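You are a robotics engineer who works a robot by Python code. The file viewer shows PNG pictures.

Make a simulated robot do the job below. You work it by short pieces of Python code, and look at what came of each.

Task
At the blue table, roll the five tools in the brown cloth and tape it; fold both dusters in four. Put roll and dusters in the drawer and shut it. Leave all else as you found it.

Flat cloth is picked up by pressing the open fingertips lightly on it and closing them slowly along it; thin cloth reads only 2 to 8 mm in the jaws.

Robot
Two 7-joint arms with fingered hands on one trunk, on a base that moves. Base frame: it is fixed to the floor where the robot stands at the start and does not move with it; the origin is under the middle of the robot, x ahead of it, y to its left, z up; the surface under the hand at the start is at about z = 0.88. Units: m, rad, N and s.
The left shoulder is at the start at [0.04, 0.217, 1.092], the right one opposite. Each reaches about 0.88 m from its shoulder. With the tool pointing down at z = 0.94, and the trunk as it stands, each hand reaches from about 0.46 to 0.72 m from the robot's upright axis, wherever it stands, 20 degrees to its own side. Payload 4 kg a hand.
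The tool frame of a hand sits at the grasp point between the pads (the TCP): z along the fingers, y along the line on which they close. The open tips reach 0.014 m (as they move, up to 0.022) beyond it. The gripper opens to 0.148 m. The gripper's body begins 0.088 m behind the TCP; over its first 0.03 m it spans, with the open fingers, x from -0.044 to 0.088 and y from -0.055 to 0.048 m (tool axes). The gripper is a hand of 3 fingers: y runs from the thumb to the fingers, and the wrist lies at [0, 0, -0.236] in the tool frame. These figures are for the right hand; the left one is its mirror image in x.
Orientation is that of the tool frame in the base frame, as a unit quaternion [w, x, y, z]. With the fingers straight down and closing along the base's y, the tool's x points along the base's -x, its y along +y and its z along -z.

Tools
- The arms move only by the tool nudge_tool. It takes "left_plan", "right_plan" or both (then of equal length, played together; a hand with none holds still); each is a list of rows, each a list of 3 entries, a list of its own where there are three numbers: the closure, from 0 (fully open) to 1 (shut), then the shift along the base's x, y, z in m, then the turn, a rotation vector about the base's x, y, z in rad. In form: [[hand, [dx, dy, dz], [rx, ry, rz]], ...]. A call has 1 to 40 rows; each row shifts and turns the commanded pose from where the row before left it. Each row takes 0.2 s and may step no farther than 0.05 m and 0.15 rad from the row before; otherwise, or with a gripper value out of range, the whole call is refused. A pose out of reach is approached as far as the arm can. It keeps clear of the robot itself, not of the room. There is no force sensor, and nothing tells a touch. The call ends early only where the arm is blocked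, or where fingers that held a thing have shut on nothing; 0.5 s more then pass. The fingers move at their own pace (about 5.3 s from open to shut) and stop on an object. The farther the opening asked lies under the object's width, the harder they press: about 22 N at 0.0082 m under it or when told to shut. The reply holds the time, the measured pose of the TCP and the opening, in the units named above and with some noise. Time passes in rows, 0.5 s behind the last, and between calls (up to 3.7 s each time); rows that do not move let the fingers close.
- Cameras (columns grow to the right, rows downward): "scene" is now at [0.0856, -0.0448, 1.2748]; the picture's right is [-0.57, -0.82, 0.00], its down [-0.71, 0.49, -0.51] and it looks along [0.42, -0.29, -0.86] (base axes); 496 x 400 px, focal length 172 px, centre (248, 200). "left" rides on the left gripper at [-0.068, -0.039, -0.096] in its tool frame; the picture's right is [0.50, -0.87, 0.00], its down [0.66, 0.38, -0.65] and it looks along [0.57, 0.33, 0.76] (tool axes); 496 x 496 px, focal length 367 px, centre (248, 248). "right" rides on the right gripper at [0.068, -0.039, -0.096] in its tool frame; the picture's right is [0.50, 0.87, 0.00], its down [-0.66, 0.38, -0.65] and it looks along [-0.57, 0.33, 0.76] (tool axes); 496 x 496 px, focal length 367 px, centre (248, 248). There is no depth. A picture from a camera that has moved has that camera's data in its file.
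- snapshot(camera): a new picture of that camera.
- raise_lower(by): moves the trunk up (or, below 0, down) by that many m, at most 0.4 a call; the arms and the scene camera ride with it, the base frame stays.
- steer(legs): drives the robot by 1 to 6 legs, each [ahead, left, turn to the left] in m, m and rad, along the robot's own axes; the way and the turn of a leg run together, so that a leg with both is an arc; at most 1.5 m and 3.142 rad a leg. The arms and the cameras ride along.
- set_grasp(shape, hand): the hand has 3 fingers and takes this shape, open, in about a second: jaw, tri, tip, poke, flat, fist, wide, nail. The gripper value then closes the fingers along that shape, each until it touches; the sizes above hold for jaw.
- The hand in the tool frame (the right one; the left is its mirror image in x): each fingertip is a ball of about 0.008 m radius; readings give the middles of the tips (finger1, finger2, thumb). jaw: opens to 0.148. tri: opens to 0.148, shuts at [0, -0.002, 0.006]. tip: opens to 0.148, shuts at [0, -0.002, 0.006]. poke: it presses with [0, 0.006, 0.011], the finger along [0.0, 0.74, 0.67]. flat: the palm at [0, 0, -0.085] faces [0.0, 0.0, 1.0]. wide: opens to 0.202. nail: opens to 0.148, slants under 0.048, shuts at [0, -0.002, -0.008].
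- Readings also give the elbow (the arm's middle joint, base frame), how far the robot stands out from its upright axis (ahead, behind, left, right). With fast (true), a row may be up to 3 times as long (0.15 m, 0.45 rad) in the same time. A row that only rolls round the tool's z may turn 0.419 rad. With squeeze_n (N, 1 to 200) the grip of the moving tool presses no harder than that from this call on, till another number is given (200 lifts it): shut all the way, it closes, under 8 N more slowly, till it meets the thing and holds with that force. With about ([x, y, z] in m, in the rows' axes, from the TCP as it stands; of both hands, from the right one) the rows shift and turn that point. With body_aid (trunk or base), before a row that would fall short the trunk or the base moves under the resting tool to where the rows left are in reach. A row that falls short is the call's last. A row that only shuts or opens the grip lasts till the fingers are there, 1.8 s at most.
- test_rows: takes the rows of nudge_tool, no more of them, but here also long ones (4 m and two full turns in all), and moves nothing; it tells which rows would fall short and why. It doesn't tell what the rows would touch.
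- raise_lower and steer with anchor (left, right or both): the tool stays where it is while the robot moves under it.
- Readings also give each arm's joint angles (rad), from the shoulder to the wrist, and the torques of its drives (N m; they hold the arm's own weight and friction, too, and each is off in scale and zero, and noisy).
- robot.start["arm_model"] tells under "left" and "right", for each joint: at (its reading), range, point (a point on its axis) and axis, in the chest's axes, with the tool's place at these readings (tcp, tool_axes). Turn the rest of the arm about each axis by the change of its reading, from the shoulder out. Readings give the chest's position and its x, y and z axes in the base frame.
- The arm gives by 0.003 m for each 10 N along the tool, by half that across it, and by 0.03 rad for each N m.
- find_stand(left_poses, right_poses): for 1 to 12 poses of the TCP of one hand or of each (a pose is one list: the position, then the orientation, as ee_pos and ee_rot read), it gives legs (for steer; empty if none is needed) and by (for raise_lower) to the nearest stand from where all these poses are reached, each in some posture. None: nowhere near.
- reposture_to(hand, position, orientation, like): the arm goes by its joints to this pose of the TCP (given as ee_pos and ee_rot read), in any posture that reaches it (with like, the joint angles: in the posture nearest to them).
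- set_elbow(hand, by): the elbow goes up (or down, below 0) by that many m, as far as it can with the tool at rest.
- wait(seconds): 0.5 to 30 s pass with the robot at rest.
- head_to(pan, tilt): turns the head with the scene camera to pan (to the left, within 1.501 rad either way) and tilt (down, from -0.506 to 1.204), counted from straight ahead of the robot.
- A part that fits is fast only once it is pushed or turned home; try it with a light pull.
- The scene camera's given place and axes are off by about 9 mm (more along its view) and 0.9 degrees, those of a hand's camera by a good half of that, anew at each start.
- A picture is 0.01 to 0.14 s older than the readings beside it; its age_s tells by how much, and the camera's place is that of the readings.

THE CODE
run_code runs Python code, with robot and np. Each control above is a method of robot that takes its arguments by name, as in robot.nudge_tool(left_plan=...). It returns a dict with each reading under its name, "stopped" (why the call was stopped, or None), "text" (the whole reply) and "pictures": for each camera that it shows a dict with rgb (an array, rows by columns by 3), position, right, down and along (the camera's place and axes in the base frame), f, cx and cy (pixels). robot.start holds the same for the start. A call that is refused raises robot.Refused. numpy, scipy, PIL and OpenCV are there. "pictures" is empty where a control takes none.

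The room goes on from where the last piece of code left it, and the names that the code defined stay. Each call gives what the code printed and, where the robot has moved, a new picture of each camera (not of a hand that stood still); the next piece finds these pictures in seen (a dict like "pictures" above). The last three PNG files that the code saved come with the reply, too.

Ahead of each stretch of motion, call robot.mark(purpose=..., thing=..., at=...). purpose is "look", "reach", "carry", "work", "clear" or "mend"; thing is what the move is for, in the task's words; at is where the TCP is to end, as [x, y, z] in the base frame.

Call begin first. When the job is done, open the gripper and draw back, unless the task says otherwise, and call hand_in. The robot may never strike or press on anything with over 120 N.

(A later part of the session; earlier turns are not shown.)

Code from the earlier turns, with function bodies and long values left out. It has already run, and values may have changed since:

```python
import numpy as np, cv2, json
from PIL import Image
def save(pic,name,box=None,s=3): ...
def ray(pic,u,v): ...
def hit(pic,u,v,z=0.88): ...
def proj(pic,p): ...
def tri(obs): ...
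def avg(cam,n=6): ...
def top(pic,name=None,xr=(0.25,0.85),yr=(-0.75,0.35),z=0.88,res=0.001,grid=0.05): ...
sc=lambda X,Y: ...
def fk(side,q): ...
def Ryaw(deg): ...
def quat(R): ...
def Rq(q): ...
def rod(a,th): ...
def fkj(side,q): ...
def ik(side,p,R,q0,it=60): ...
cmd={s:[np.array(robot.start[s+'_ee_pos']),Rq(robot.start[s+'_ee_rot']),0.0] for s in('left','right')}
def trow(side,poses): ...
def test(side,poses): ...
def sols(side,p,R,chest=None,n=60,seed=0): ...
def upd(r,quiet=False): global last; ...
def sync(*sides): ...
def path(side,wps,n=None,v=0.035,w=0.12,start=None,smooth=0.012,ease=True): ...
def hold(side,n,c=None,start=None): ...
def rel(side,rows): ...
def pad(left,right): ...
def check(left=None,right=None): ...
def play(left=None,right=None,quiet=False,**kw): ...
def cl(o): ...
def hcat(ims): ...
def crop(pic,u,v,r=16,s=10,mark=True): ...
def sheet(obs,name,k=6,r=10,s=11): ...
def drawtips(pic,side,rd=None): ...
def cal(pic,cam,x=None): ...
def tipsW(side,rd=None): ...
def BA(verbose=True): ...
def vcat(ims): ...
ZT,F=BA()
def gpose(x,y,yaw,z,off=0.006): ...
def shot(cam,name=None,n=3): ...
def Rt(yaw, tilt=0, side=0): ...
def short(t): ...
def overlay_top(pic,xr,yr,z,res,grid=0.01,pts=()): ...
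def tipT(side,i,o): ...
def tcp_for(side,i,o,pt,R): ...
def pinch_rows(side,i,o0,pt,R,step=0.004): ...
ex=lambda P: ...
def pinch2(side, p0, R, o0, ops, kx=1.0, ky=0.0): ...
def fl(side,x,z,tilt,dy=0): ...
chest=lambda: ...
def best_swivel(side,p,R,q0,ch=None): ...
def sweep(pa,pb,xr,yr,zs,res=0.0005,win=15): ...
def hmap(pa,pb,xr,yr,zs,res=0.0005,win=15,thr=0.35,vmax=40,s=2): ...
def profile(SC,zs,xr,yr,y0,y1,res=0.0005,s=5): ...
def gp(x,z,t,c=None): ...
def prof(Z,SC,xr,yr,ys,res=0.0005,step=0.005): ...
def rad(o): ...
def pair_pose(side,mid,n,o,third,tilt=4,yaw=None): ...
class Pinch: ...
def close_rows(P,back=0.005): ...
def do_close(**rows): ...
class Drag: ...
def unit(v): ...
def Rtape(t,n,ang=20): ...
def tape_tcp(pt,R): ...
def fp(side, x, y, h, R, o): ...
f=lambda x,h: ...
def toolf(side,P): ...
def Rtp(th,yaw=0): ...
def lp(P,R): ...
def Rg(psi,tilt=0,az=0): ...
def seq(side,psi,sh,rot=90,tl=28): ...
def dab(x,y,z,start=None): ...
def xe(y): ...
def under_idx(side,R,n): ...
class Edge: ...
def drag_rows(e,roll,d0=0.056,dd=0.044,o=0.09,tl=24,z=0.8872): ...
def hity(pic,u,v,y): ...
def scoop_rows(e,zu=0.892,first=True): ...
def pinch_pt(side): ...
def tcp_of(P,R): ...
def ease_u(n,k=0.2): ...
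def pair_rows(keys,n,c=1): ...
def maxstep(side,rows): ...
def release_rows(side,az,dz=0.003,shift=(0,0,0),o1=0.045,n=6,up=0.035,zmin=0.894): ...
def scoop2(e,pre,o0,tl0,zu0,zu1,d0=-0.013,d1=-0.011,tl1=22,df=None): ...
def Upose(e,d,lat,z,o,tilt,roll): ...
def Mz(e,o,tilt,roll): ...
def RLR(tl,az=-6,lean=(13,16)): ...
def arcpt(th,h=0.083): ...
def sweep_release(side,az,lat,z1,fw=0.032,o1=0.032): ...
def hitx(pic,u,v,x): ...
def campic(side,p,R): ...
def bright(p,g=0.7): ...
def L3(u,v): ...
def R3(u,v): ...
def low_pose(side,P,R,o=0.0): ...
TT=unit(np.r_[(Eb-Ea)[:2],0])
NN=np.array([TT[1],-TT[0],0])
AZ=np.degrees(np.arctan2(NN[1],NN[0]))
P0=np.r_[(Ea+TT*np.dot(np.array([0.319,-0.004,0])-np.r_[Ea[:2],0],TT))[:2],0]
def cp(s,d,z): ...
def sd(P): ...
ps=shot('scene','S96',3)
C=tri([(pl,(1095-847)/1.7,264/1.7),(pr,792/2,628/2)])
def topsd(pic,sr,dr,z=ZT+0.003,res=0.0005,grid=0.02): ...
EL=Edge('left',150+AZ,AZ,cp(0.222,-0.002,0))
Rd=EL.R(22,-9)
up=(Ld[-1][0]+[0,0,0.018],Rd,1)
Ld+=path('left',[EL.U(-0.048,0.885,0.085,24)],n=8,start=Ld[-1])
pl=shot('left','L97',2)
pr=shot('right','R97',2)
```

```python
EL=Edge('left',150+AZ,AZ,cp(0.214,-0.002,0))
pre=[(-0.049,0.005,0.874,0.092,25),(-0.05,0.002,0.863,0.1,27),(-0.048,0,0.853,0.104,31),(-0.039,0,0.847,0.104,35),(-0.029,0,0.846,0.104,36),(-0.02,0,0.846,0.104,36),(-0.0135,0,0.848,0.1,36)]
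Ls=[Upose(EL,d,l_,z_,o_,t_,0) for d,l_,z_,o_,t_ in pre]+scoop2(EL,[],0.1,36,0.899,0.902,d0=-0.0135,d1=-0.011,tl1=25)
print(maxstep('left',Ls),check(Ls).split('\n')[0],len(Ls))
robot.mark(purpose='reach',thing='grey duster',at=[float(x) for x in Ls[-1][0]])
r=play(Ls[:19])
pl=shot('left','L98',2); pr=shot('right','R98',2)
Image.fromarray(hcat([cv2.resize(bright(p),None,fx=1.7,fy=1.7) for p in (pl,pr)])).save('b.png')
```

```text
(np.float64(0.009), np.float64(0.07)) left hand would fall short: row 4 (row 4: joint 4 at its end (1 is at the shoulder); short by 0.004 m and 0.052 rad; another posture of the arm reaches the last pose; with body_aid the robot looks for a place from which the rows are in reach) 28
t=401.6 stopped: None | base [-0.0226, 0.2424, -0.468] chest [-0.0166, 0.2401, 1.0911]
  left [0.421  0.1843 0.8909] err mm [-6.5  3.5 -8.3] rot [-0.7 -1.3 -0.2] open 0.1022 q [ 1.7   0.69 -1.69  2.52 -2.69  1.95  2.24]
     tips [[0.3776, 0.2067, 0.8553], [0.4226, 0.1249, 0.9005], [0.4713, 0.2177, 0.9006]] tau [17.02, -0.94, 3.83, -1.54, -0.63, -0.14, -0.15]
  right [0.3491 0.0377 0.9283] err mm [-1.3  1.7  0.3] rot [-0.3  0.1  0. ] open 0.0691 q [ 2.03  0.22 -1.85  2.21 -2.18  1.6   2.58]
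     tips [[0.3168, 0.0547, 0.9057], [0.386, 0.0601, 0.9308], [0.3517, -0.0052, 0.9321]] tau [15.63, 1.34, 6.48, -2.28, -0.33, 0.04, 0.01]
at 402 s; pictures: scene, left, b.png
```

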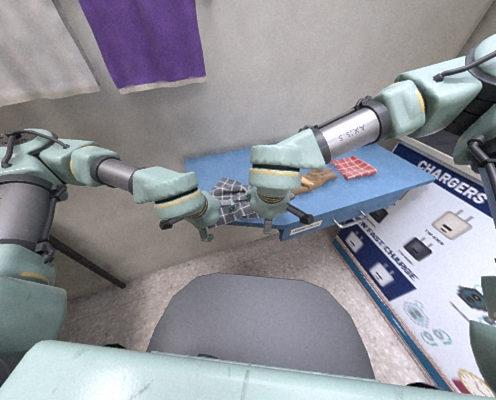

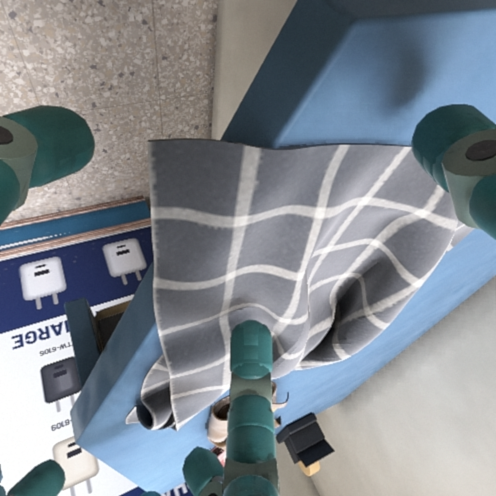

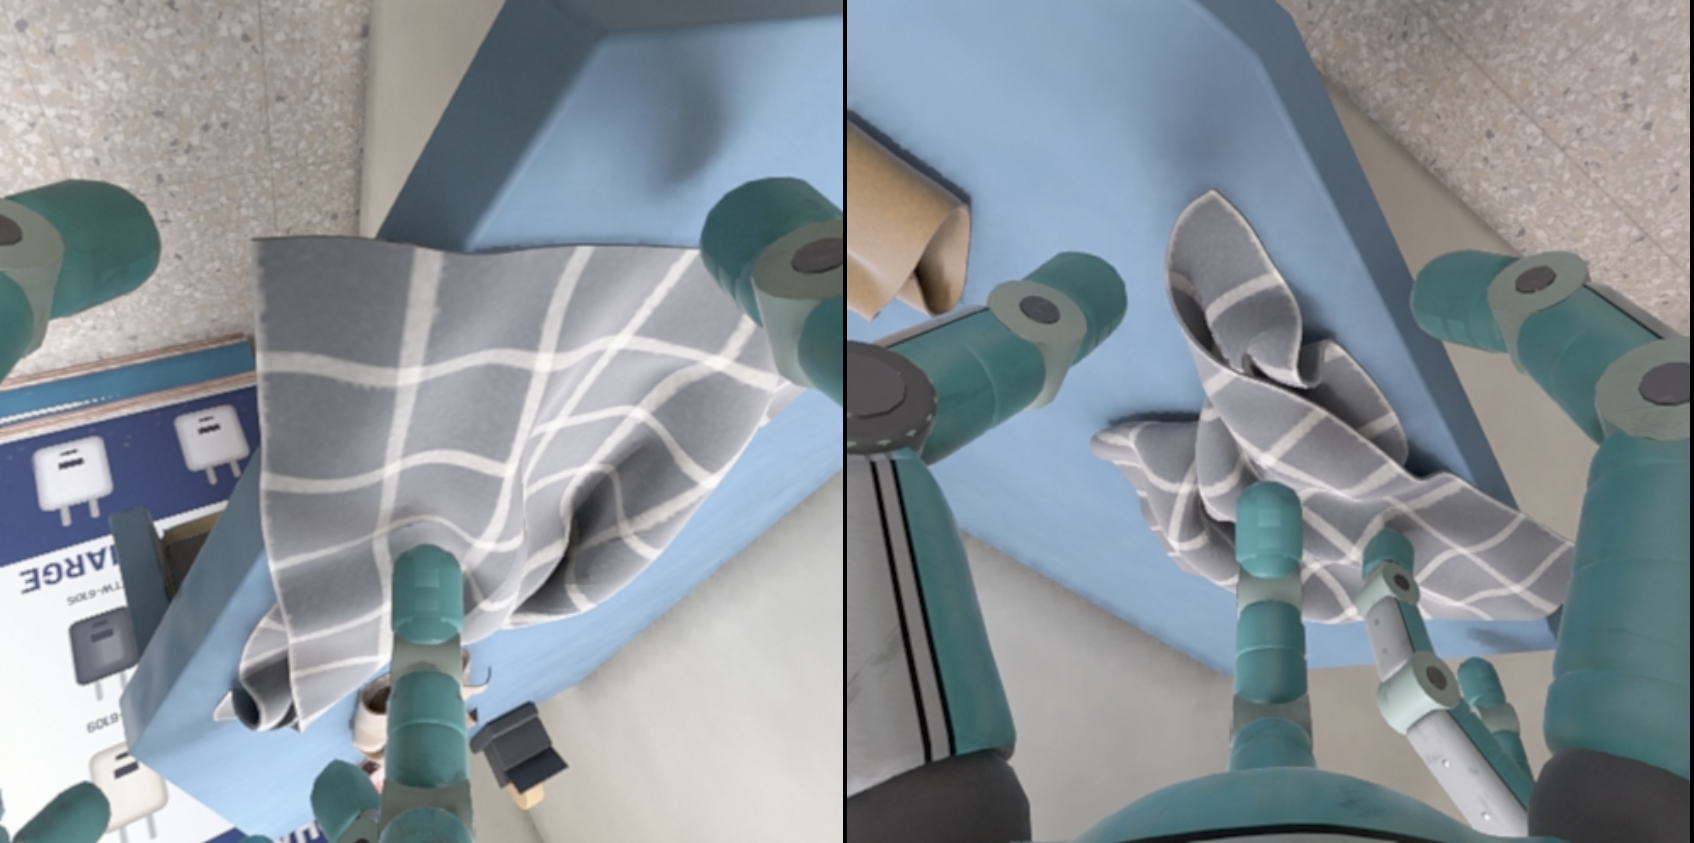

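```python
print(r['text'][:600]); sync('left'); cmd['left'][2]=cl(0.103)
pre=[(-0.043,0.851,0.11,31.5,-3),(-0.037,0.847,0.116,32.5,-6),(-0.028,0.846,0.116,34,-8),(-0.02,0.846,0.113,35,-8),(-0.0135,0.848,0.108,35.5,-8)]
Ls=[Upose(EL,d,0,z_,o_,t_,ro) for d,z_,o_,t_,ro in pre]
os=np.arange(0.103,0.012,-0.005)
for j,o in enumerate(os):
    f_=(j+1)/len(os); tl=35.5-9.5*f_; ro=-8*(1-f_); zz=0.901+0.001*f_
    Ls.append(Upose(EL,-0.0135+0.0025*f_,0,zz-Mz(EL,o,tl,ro),o,tl,ro))
p,R,_=Upose(EL,-0.0105,0,0.896,0.004,25,0); Ls+=[(p,R,1)]*4
print(maxstep('left',Ls),check(Ls).split('\n')[0],len(Ls)); print([EL.tips(x).tolist() for x in Ls[:20:3]])
```

```text
clock: 401.6
left_ee_pos: [0.421, 0.1843, 0.8909]
left_ee_rot: [-0.005, 0.846, -0.467, 0.256]
left_opening: 0.1022
left_shape: jaw
left_fingertips: [[-0.0518, 0.0304, 0.0067], [0.0519, 0.0298, 0.0061], [-0.0006, -0.0609, 0.0059]]
left_joint angles: [1.696, 0.686, -1.693, 2.519, -2.691, 1.95, 2.241]
left_joint torques: [17.02, -0.94, 3.83, -1.54, -0.63, -0.14, -0.15]
left_elbow: [0.474, 0.467, 1.126]
left hand out of reach, approached as far as the arm can: row 4 (row 4: joint 4 at its end (1 is at the shoulder); short by 0.004 m and 0.052 rad)
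right_ee_pos: [0.3491, 0.0377, 0.9283]
right_ee_ro
(np.float64(0.008), np.float64(0.061)) every row is in reach 28
[[[-0.043, 0.851], [0.0376, 0.9032], [0.0376, 0.8975]], [[-0.02, 0.846], [0.0593, 0.9087], [0.0593, 0.8932]], [[-0.0132, 0.8531], [0.0572, 0.9073], [0.0572, 0.895]], [[-0.0128, 0.861], [0.0494, 0.9057], [0.0494, 0.8969]], [[-0.0124, 0.8686], [0.0413, 0.9044], [0.0413, 0.8985]], [[-0.0121, 0.8757], [0.0328, 0.9033], [0.0328, 0.8998]], [[-0.0117, 0.8824], [0.0239, 0.9026], [0.0239, 0.9009]]]
at 402 s; pictures: scene
```

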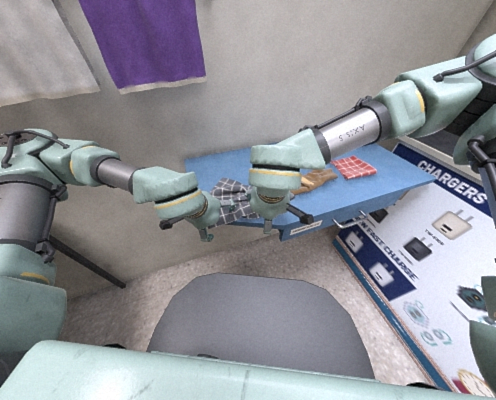

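```python
r=play(Ls[:2])
err=np.linalg.norm(np.array(r['left_ee_pos'])-cmd['left'][0])
sync('left')
if err<0.006:
    r=play(Ls[2:18])
pl=shot('left','L99',2); pr=shot('right','R99',2)
Image.fromarray(hcat([cv2.resize(bright(p),None,fx=1.7,fy=1.7) for p in (pl,pr)])).save('b.png')
```

```text
t=402.5 stopped: None | base [-0.0225, 0.2424, -0.468] chest [-0.0165, 0.2405, 1.0911]
  left [0.4322 0.1822 0.8889] err mm [-2.   0.2  1.6] rot [ 2.2 -0.   0.1] open 0.1152 q [ 1.65  0.75 -1.67  2.52 -2.73  1.88  2.25]
     tips [[0.3839, 0.2045, 0.8497], [0.4346, 0.1182, 0.9051], [0.4865, 0.2185, 0.8976]] tau [15.98, 0.17, 3.34, -1.14, -0.62, -0.26, -0.03]
  right [0.3492 0.038  0.9283] err mm [-1.2  2.   0.3] rot [-0.3  0.1  0. ] open 0.0691 q [ 2.03  0.22 -1.85  2.21 -2.18  1.6   2.58]
     tips [[0.3169, 0.055, 0.9057], [0.3861, 0.0604, 0.9308], [0.3518, -0.0049, 0.9321]] tau [15.59, 1.46, 6.41, -2.43, -0.33, 0.05, -0.01]
t=406.2 stopped: None | base [-0.0226, 0.2424, -0.468] chest [-0.0165, 0.2403, 1.0987]
  left [0.4283 0.181  0.8996] err mm [-0.5 -0.1 -0.2] rot [ 0.  -0.1  0.2] open 0.0396 q [ 1.67  0.72 -1.66  2.49 -2.66  1.9   2.22]
     tips [[0.4117, 0.1884, 0.8835], [0.4303, 0.1583, 0.903], [0.4515, 0.1952, 0.9009]] tau [17.23, -1.47, 3.94, -1.36, -0.47, -0.15, -0.1]
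  right [0.3491 0.0378 0.9283] err mm [-1.3  1.8  0.3] rot [-0.3  0.1  0. ] open 0.0691 q [ 2.01  0.22 -1.87  2.22 -2.2   1.6   2.59]
     tips [[0.3168, 0.0548, 0.9057], [0.386, 0.0602, 0.9308], [0.3517, -0.0051, 0.9321]] tau [15.76, 1.3, 6.51, -2.17, -0.31, 0.05, 0.01]
at 406 s; pictures: scene, left, b.png
```

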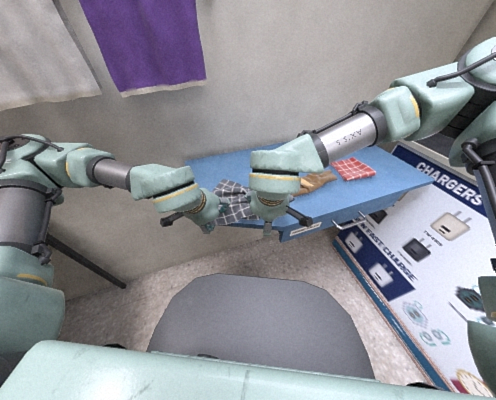

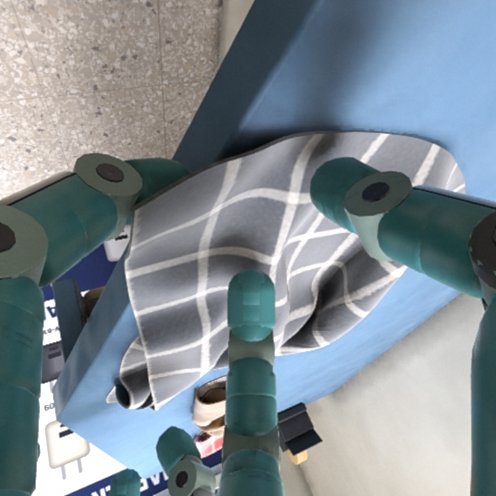

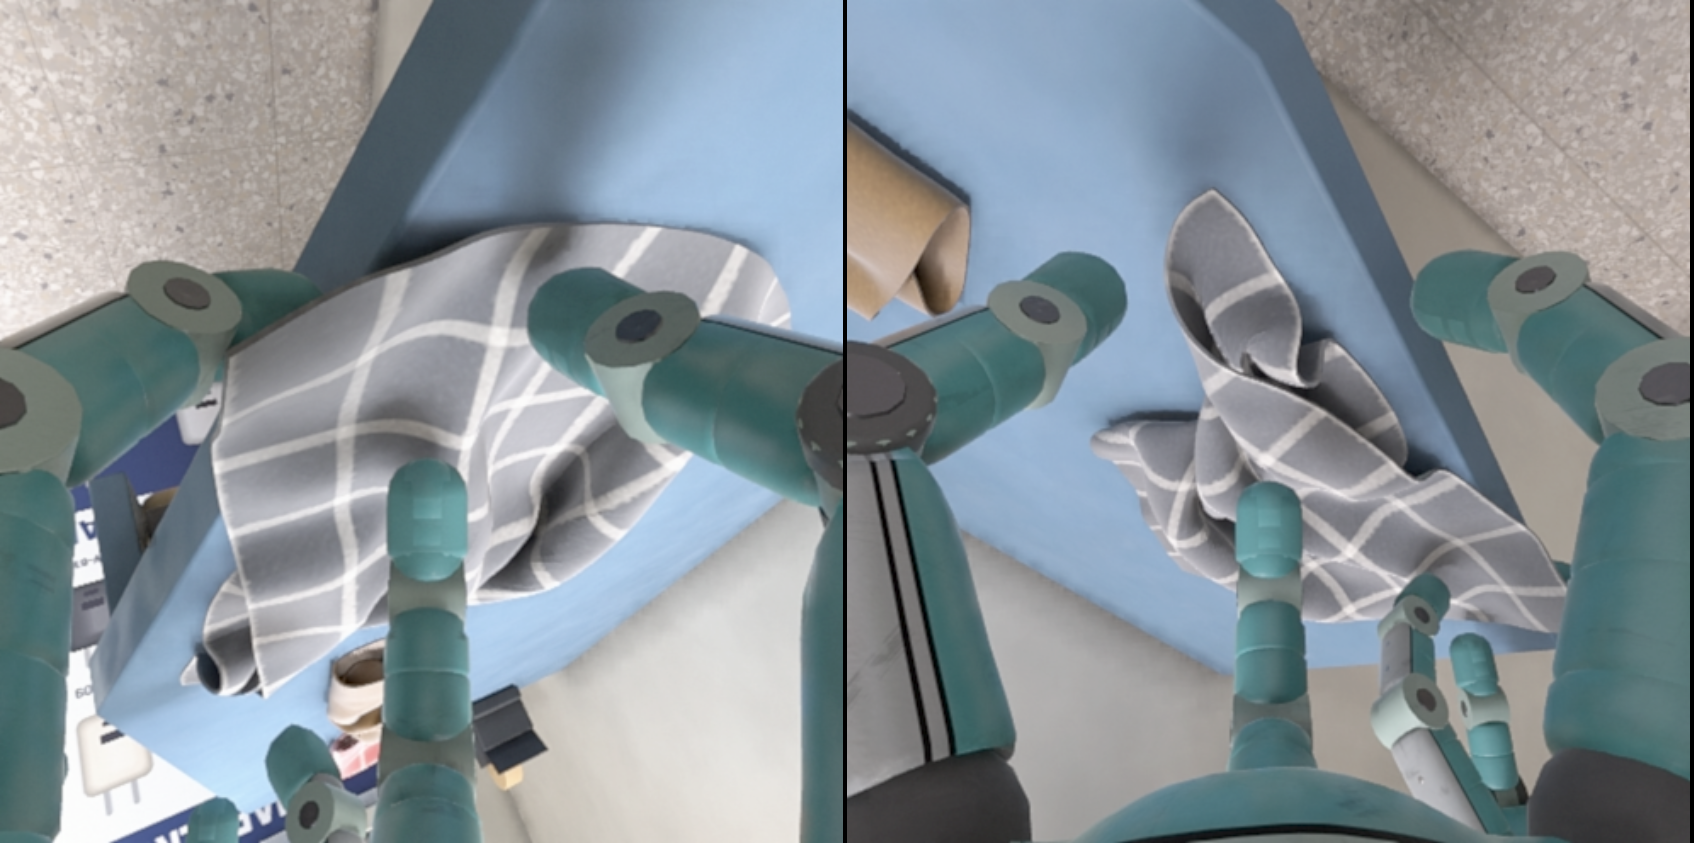

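```python
r=play(Ls[18:])
pl=shot('left','L100',2); pr=shot('right','R100',2)
Image.fromarray(hcat([cv2.resize(bright(p),None,fx=1.7,fy=1.7) for p in (pl,pr)])).save('b.png')
```

```text
t=409.1 stopped: None | base [-0.0226, 0.2424, -0.468] chest [-0.0165, 0.2402, 1.0987]
  left [0.4146 0.1871 0.9057] err mm [-0.4 -0.2  0. ] rot [0.  0.  0.2] open 0.0 q [ 1.7   0.69 -1.63  2.48 -2.56  1.95  2.2 ]
     tips [[0.4091, 0.1891, 0.8943], [0.419, 0.1785, 0.9], [0.4221, 0.1889, 0.9001]] tau [17.33, -0.83, 3.94, -1.23, -0.33, -0.05, -0.09]
  right [0.3491 0.0377 0.9283] err mm [-1.3  1.7  0.3] rot [-0.3  0.1  0. ] open 0.0691 q [ 2.01  0.22 -1.87  2.22 -2.2   1.6   2.59]
     tips [[0.3168, 0.0547, 0.9057], [0.386, 0.0601, 0.9308], [0.3517, -0.0052, 0.9321]] tau [15.71, 1.36, 6.47, -2.16, -0.35, 0.05, 0.02]
at 409 s; pictures: scene, left, b.png
```

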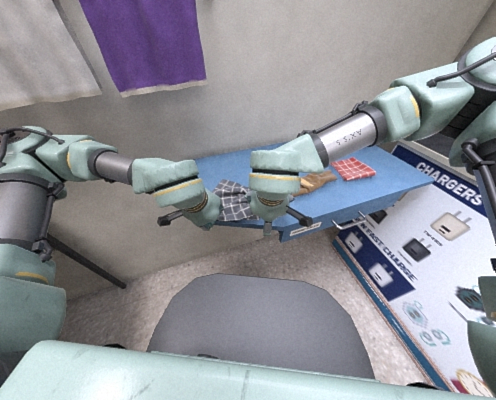

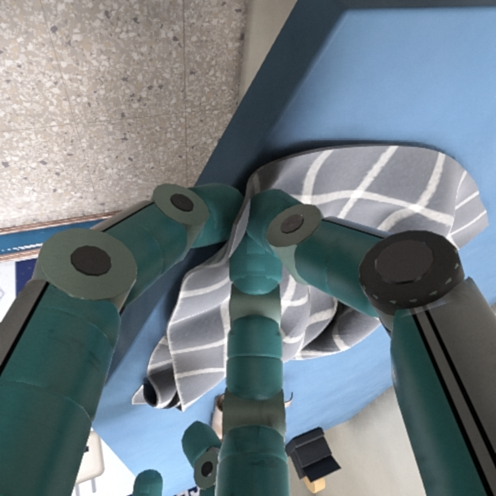

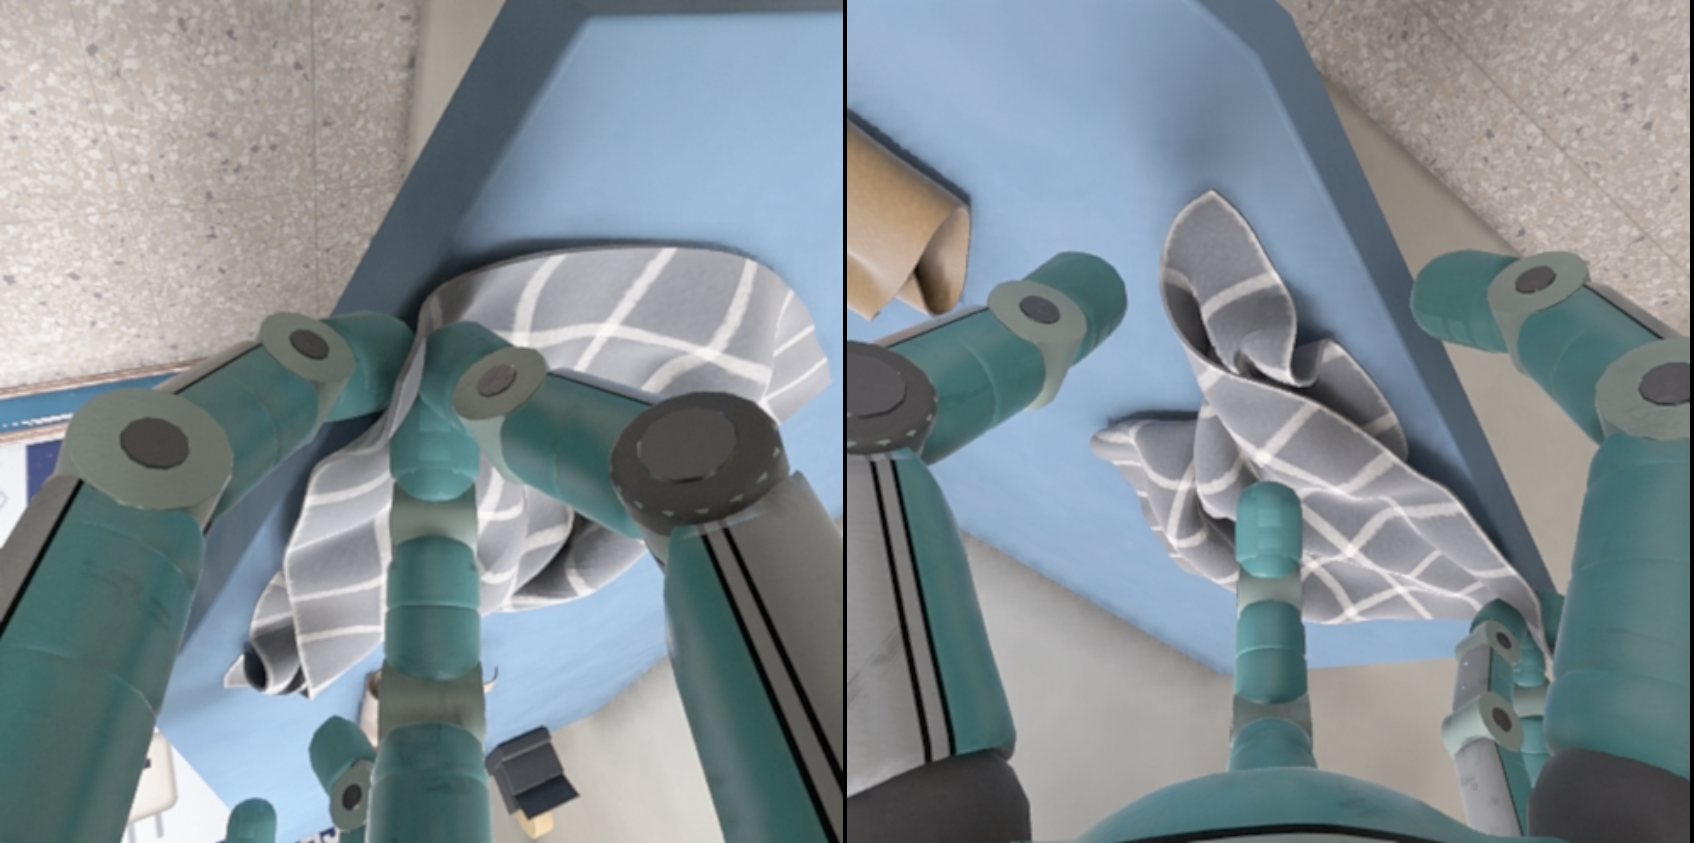

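```python
Rl=Rg(150+AZ,14,AZ); pu=tcp_of(cp(0.212,-0.005,0.99),Rl)
robot.mark(purpose='work',thing='grey duster',at=[float(x) for x in pu])
r=play(path('left',[(pu,Rl,1)],n=7))
pl=shot('left','L101',3); pr=shot('right','R101',3); ps=shot('scene','S101',3)
save(bright(pl),'a.png',None,2); save(bright(pr),'b.png',None,2); save(bright(ps),'c.png',(170,110,330,260),6)
```

```text
t=411.0 stopped: None | base [-0.0226, 0.2424, -0.468] chest [-0.0165, 0.2402, 1.0987]
  left [0.4126 0.1859 0.9966] err mm [-0.9  0.1 -0.2] rot [-0.2  0.3  0.1] open 0.0 q [ 1.87  0.68 -1.45  2.24 -2.12  2.03  1.92]
     tips [[0.4059, 0.1891, 0.9864], [0.4159, 0.1778, 0.9895], [0.4191, 0.1883, 0.99]] tau [18.23, -1.91, 3.63, -3.42, -0.12, -0.06, -0.1]
  right [0.3491 0.0377 0.9283] err mm [-1.3  1.7  0.3] rot [-0.3  0.1  0. ] open 0.0691 q [ 2.01  0.22 -1.87  2.22 -2.2   1.6   2.59]
     tips [[0.3168, 0.0547, 0.9057], [0.386, 0.0601, 0.9308], [0.3517, -0.0052, 0.9321]] tau [15.64, 1.33, 6.55, -2.18, -0.29, 0.04, 0.0]
at 411 s; pictures: scene, left, a.png, b.png, c.png
```

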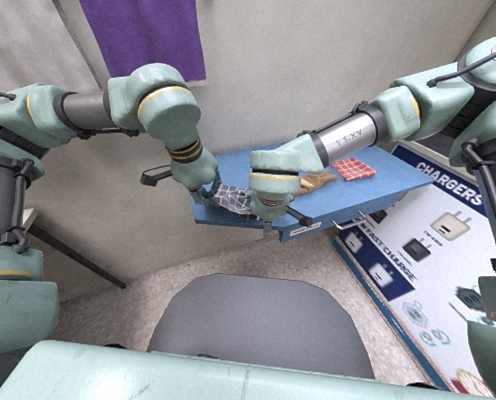

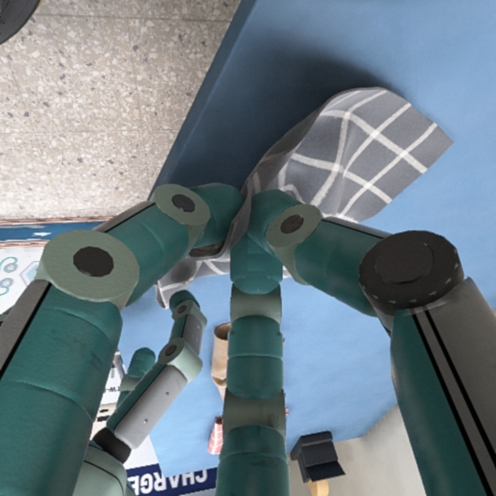

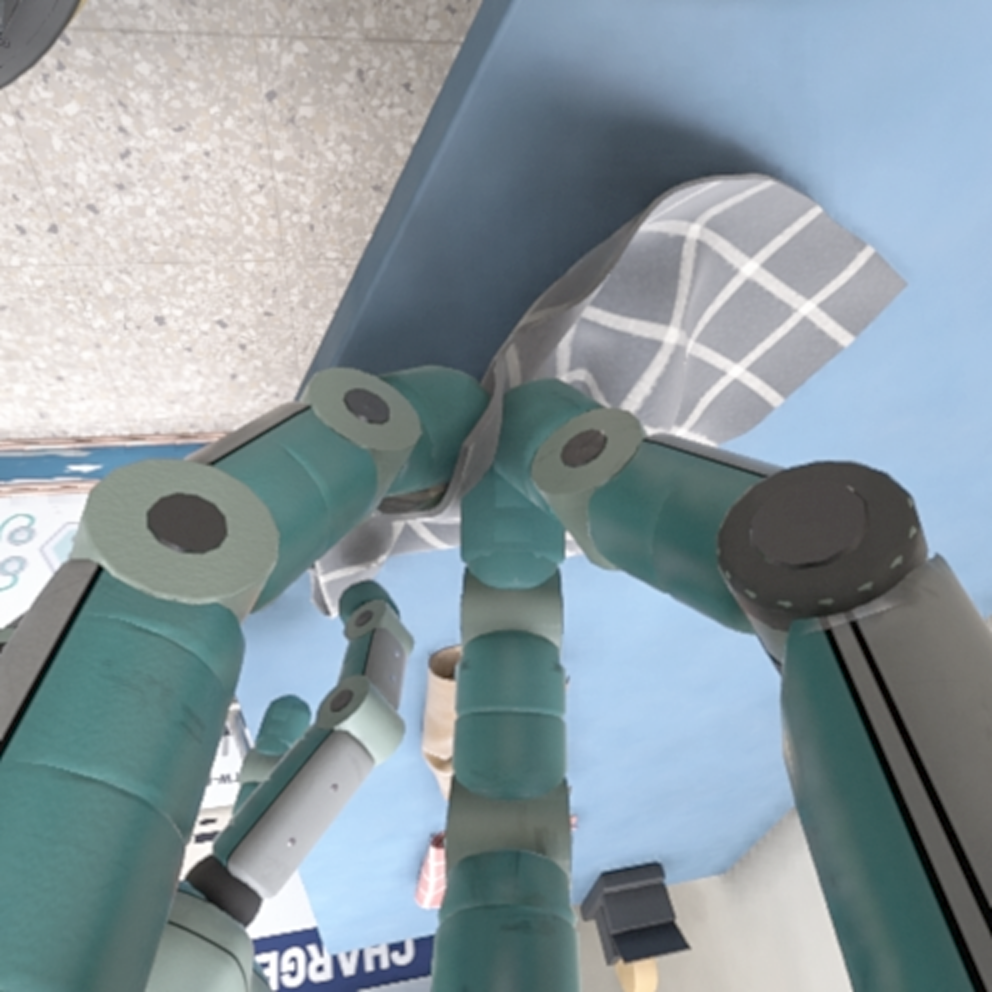

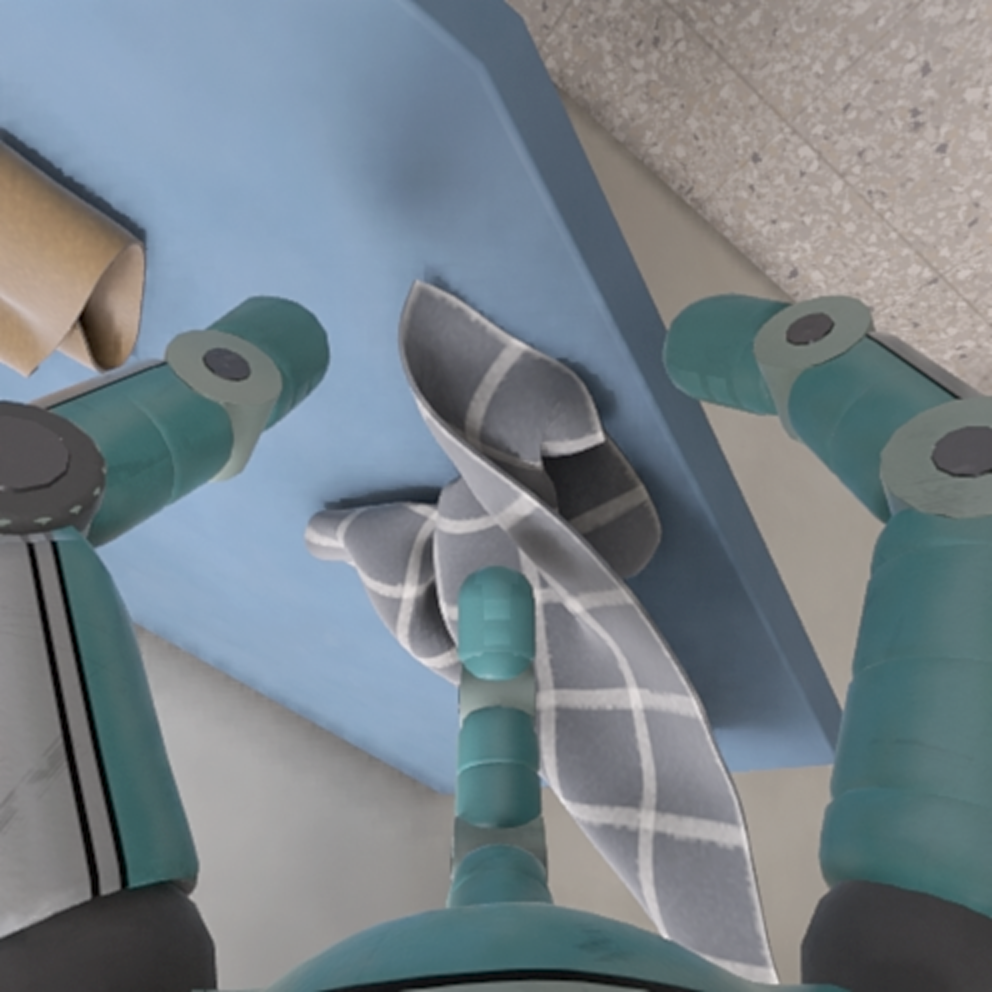

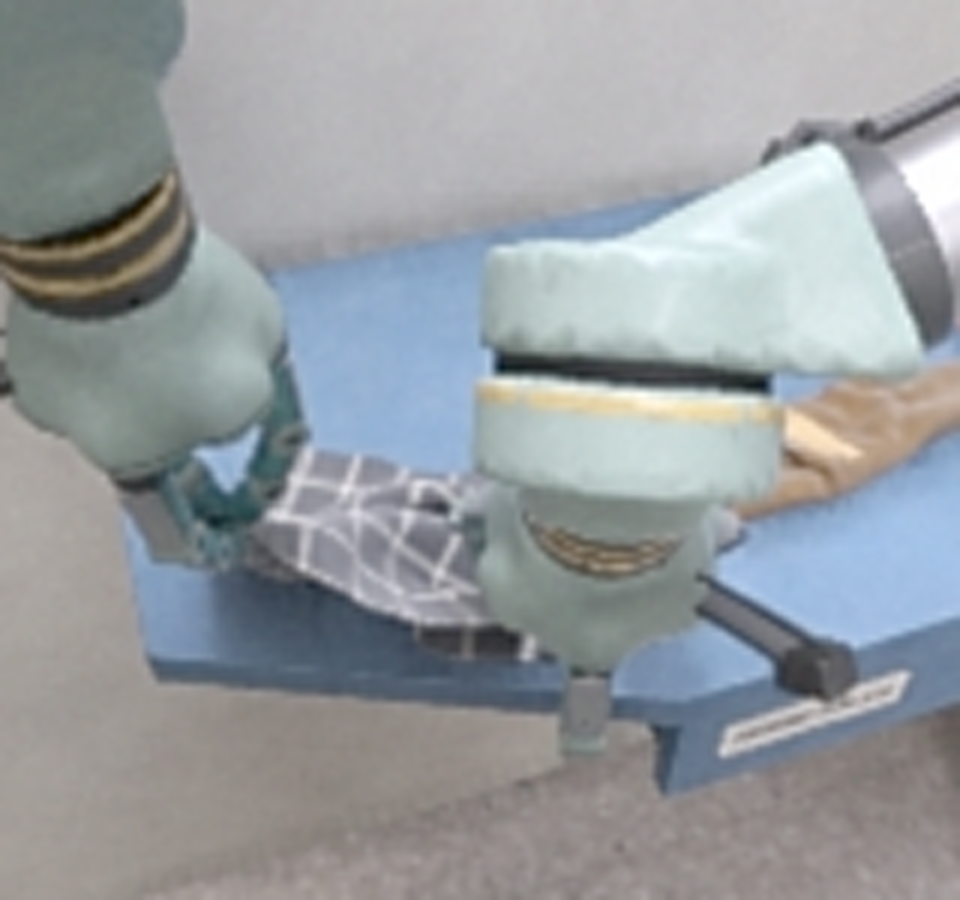

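```python
print('C1',[sd(hit(pr,416/2,280/2,z)).tolist() for z in (0.882,0.888,0.894)],'eb l1',sd(hit(pr,520/2,343/2,0.883)))
ER=Edge('right',30+AZ,AZ,cp(0.05,0,0)); RQ=ER.R(10,28)
pre=(tcp_of(cp(0.06,0.033,0.90)-RQ[:,2]*0.05,RQ),RQ,cl(0.05))
La=path('left',[(tcp_of(cp(0.203,-0.005,1.012),Rl),Rl,1)],n=7); Ra=path('right',[pre],n=7)
print(maxstep('right',Ra),check(La,Ra).split('\n')[0])
robot.mark(purpose='reach',thing='grey duster',at=[float(x) for x in cp(0.06,0.033,0.905)])
r=play(La,Ra)
pl=shot('left','L102',3); pr=shot('right','R102',3); ps=shot('scene','S102',3)
save(bright(pl),'a.png',(100,180,320,400),4); save(bright(pr),'b.png',None,2); save(bright(ps),'c.png',(170,110,330,260),6)
```

```text
C1 [[0.0325, 0.0369, 0.882], [0.03, 0.0316, 0.888], [0.0274, 0.0262, 0.894]] eb l1 [0.0544 0.0203 0.883 ]
(np.float64(0.006), np.float64(0.097)) every row is in reach
t=413.7 stopped: None | base [-0.0226, 0.2424, -0.468] chest [-0.0168, 0.2394, 1.0987]
  left [0.4091 0.1776 1.0183] err mm [-0.2 -0.3 -0.5] rot [-0.2  0.2  0. ] open 0.0 q [ 1.91  0.65 -1.44  2.2  -2.09  2.06  1.91]
     tips [[0.4024, 0.1809, 1.0081], [0.4124, 0.1695, 1.0112], [0.4156, 0.1799, 1.0117]] tau [16.93, -1.98, 3.89, -3.09, -0.34, -0.05, -0.05]
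  right [0.356  0.0165 0.9502] err mm [-1.2  2.5  0.6] rot [-0.1  0.2  0.3] open 0.049 q [ 1.78  0.65 -1.62  2.16 -1.91  1.24  2.31]
     tips [[0.3314, 0.0352, 0.9399], [0.3833, 0.0329, 0.9609], [0.3601, -0.0123, 0.9345]] tau [15.67, -0.85, 7.63, -1.65, -0.21, -0.28, 0.06]
at 414 s; pictures: scene, right, left, a.png, b.png, c.png
```

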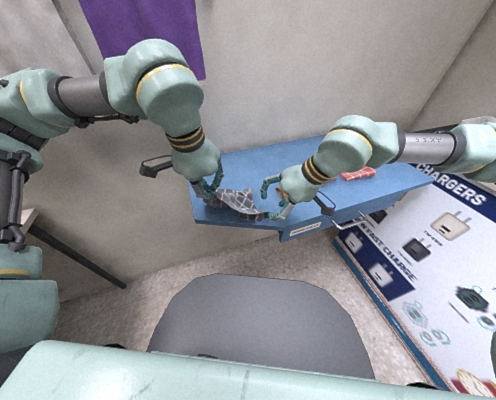

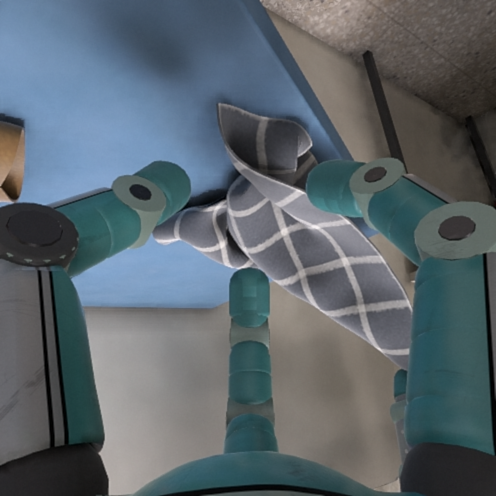

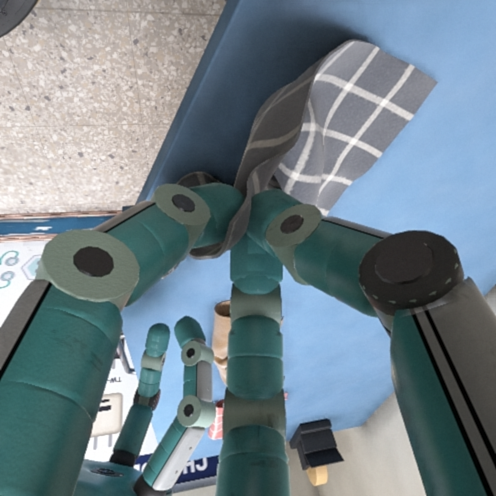

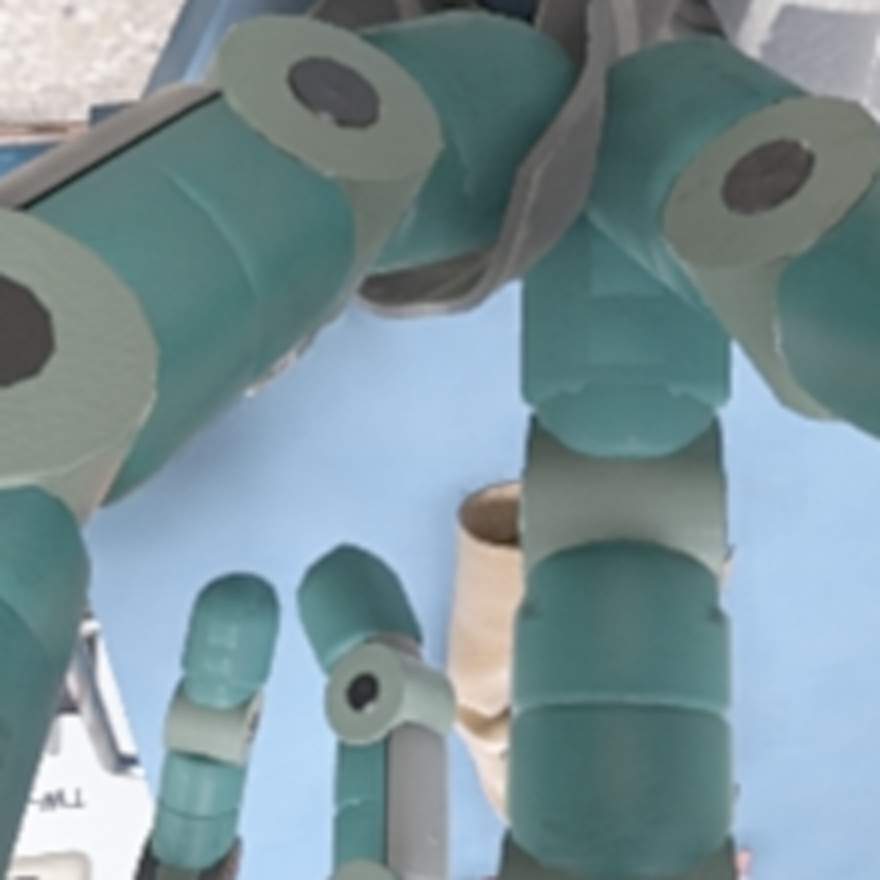

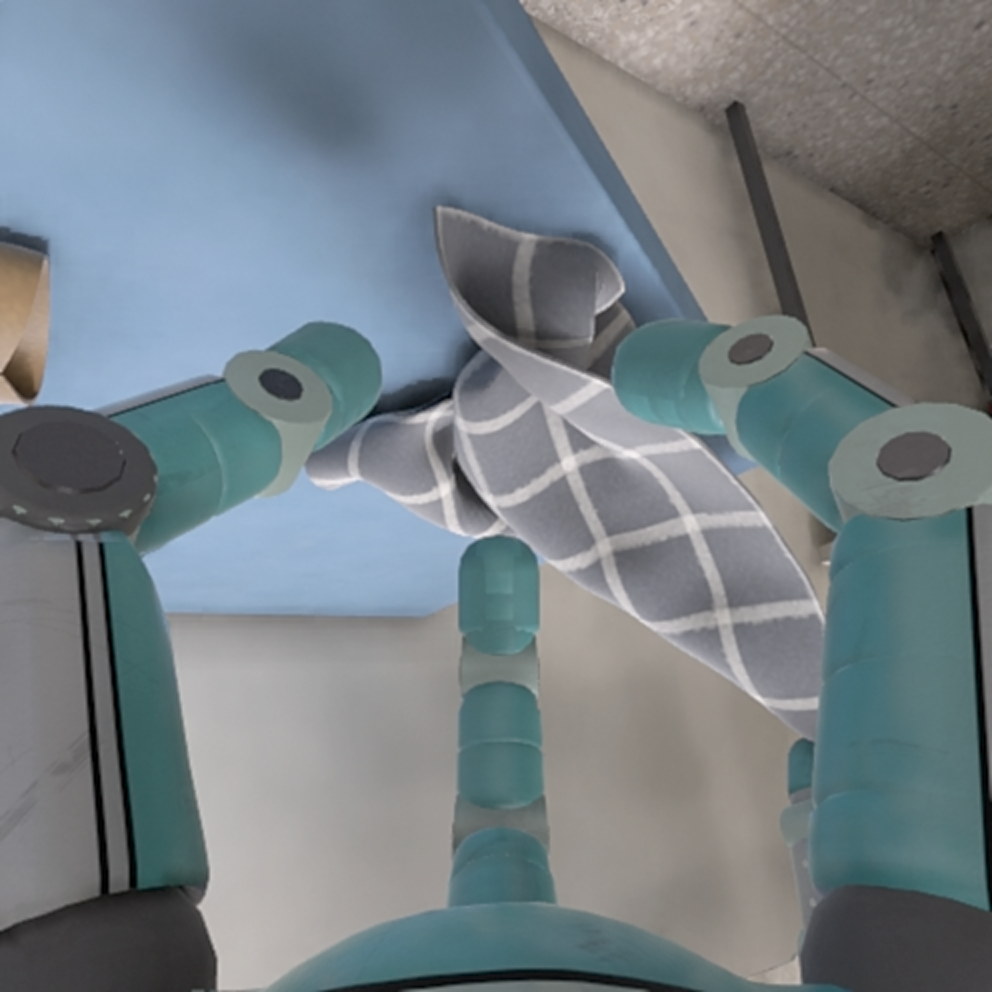

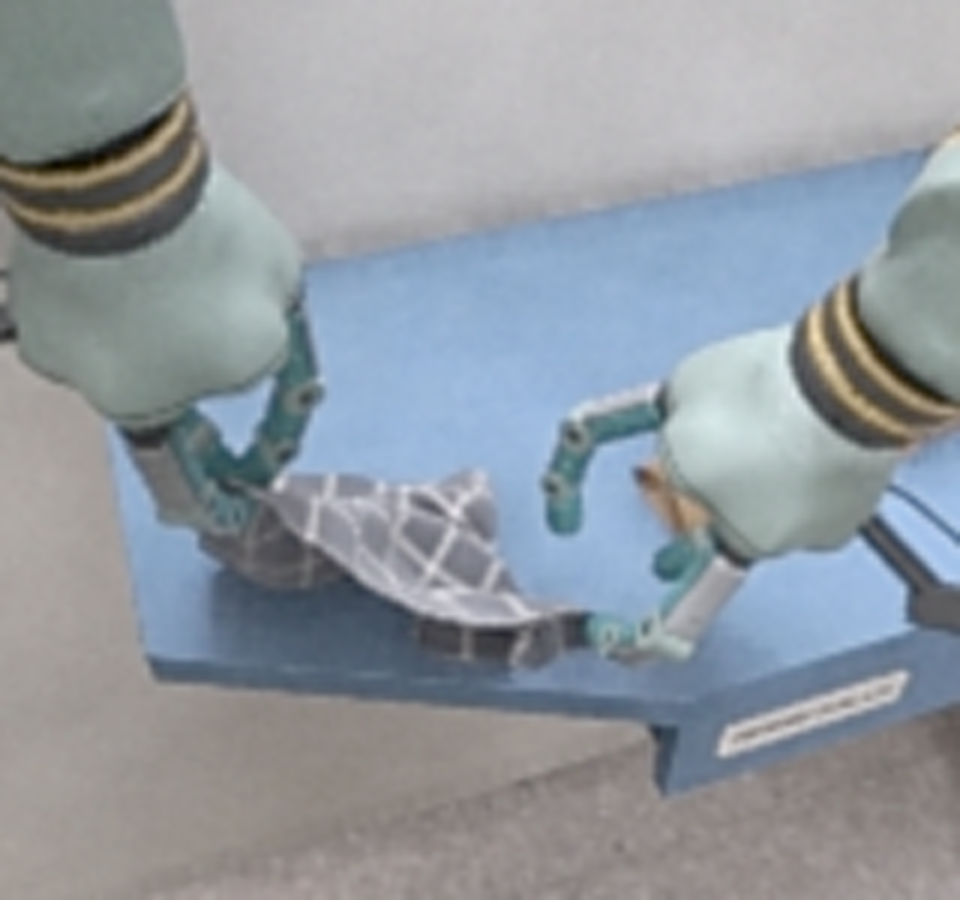

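```python
for nm,(u,v) in dict(C1=(438,207),eb1=(528,233),ea1=(470,315),x=(525,338),ea2=(570,410)).items():
    print(nm,[sd(hit(pr,u/2,v/2,z)).tolist() for z in (0.885,0.895,0.905,0.915)])
pra=pr
q=(tcp_of(cp(0.058,0.033,0.902)-RQ[:,2]*0.027,RQ),RQ,cl(0.045))
r=play(None,path('right',[q],n=3))
pr=shot('right','R103',3)
save(bright(pra),'a.png',(170,60,350,240),5); save(bright(pr),'b.png',(170,60,350,240),5)
```

```text
C1 [[0.0377, 0.0292, 0.885], [0.0282, 0.0236, 0.895], [0.0187, 0.0179, 0.905], [0.0092, 0.0123, 0.915]]
eb1 [[0.0572, 0.0172, 0.885], [0.046, 0.0126, 0.895], [0.0349, 0.008, 0.905], [0.0237, 0.0034, 0.915]]
ea1 [[0.0762, 0.0452, 0.885], [0.0634, 0.0382, 0.895], [0.0506, 0.0312, 0.905], [0.0378, 0.0242, 0.915]]
x [[0.096, 0.0388, 0.885], [0.0815, 0.0324, 0.895], [0.067, 0.0259, 0.905], [0.0524, 0.0195, 0.915]]
ea2 [[0.1472, 0.0482, 0.885], [0.1283, 0.0409, 0.895], [0.1093, 0.0336, 0.905], [0.0904, 0.0264, 0.915]]
t=414.7 stopped: None | base [-0.0226, 0.2424, -0.468] chest [-0.0166, 0.2394, 1.0987]
  left [0.4092 0.1776 1.0182] err mm [-0.1 -0.3 -0.6] rot [-0.2  0.2  0. ] open 0.0 q [ 1.91  0.65 -1.44  2.2  -2.09  2.06  1.91]
     tips [[0.4025, 0.1809, 1.008], [0.4125, 0.1695, 1.0111], [0.4157, 0.1799, 1.0116]] tau [18.42, -2.46, 3.52, -3.42, -0.19, -0.07, -0.04]
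  right [0.3637 0.0224 0.9327] err mm [-1.   2.6  1.1] rot [-0.2  0.1  0.1] open 0.0461 q [ 1.74  0.62 -1.64  2.14 -1.96  1.22  2.33]
     tips [[0.3411, 0.0399, 0.9229], [0.3884, 0.0361, 0.9427], [0.3681, -0.0053, 0.9182]] tau [15.98, -0.68, 7.41, -0.54, -0.19, -0.35, 0.08]
at 415 s; pictures: scene, right, a.png, b.png
```

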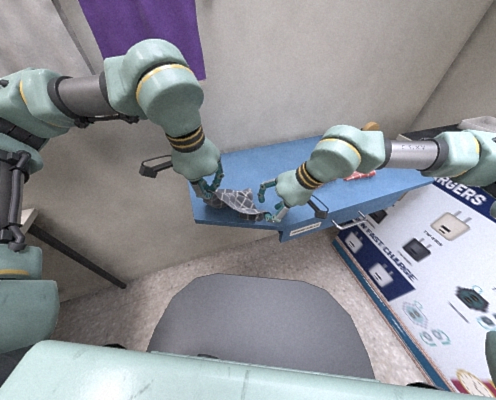

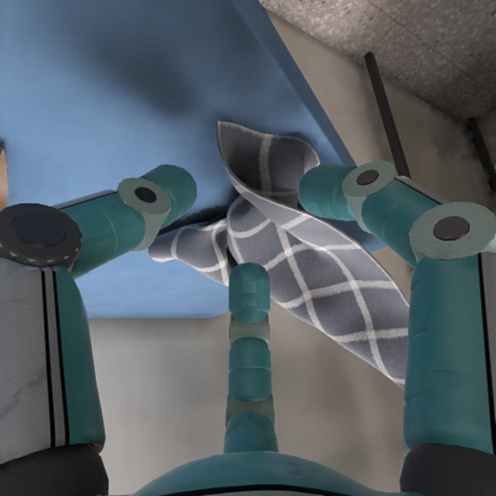

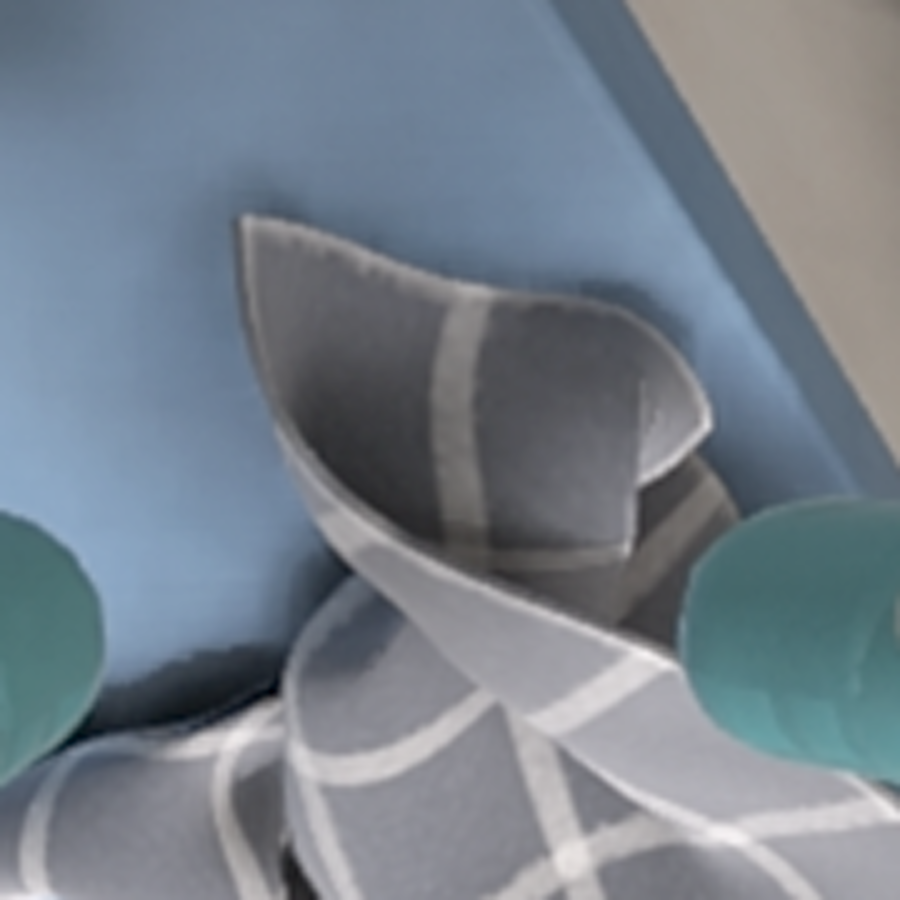

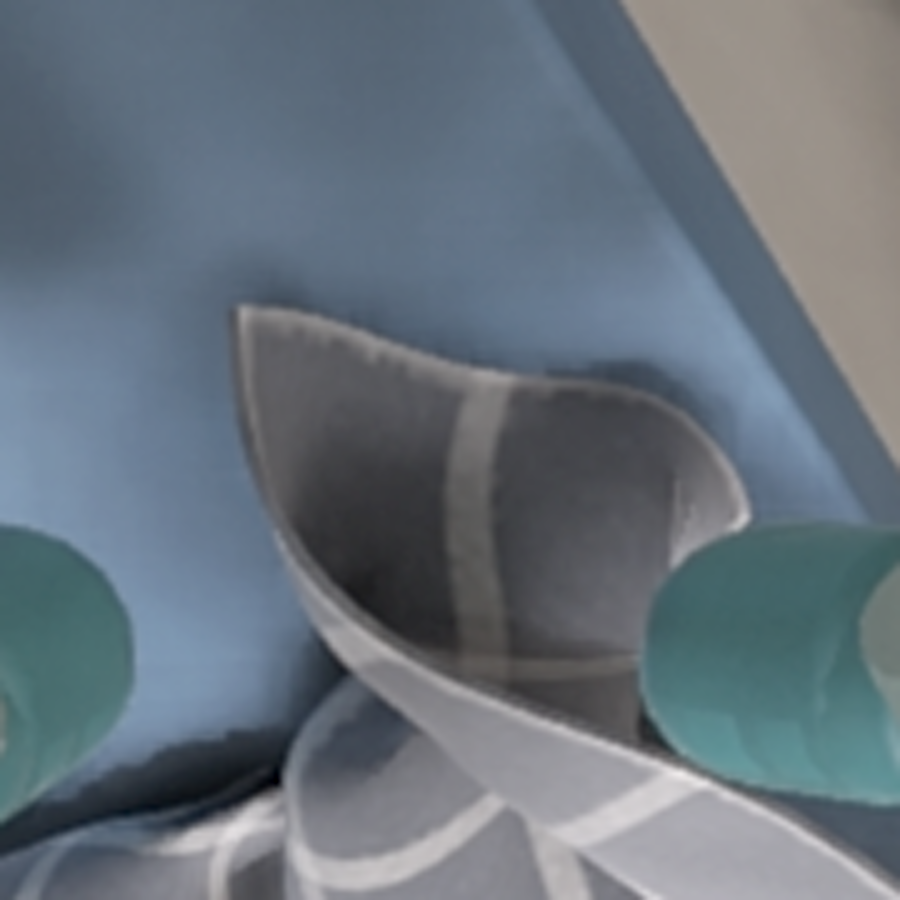

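```python
ps=shot('scene','S126'); pl=shot('left','L126'); pr=shot('right','R126')
save(bright(ps),'a.png',s=2)
save(hcat([bright(pl),bright(pr)]),'b.png',s=2)
```

```text
at 415 s; pictures: a.png, b.png
```

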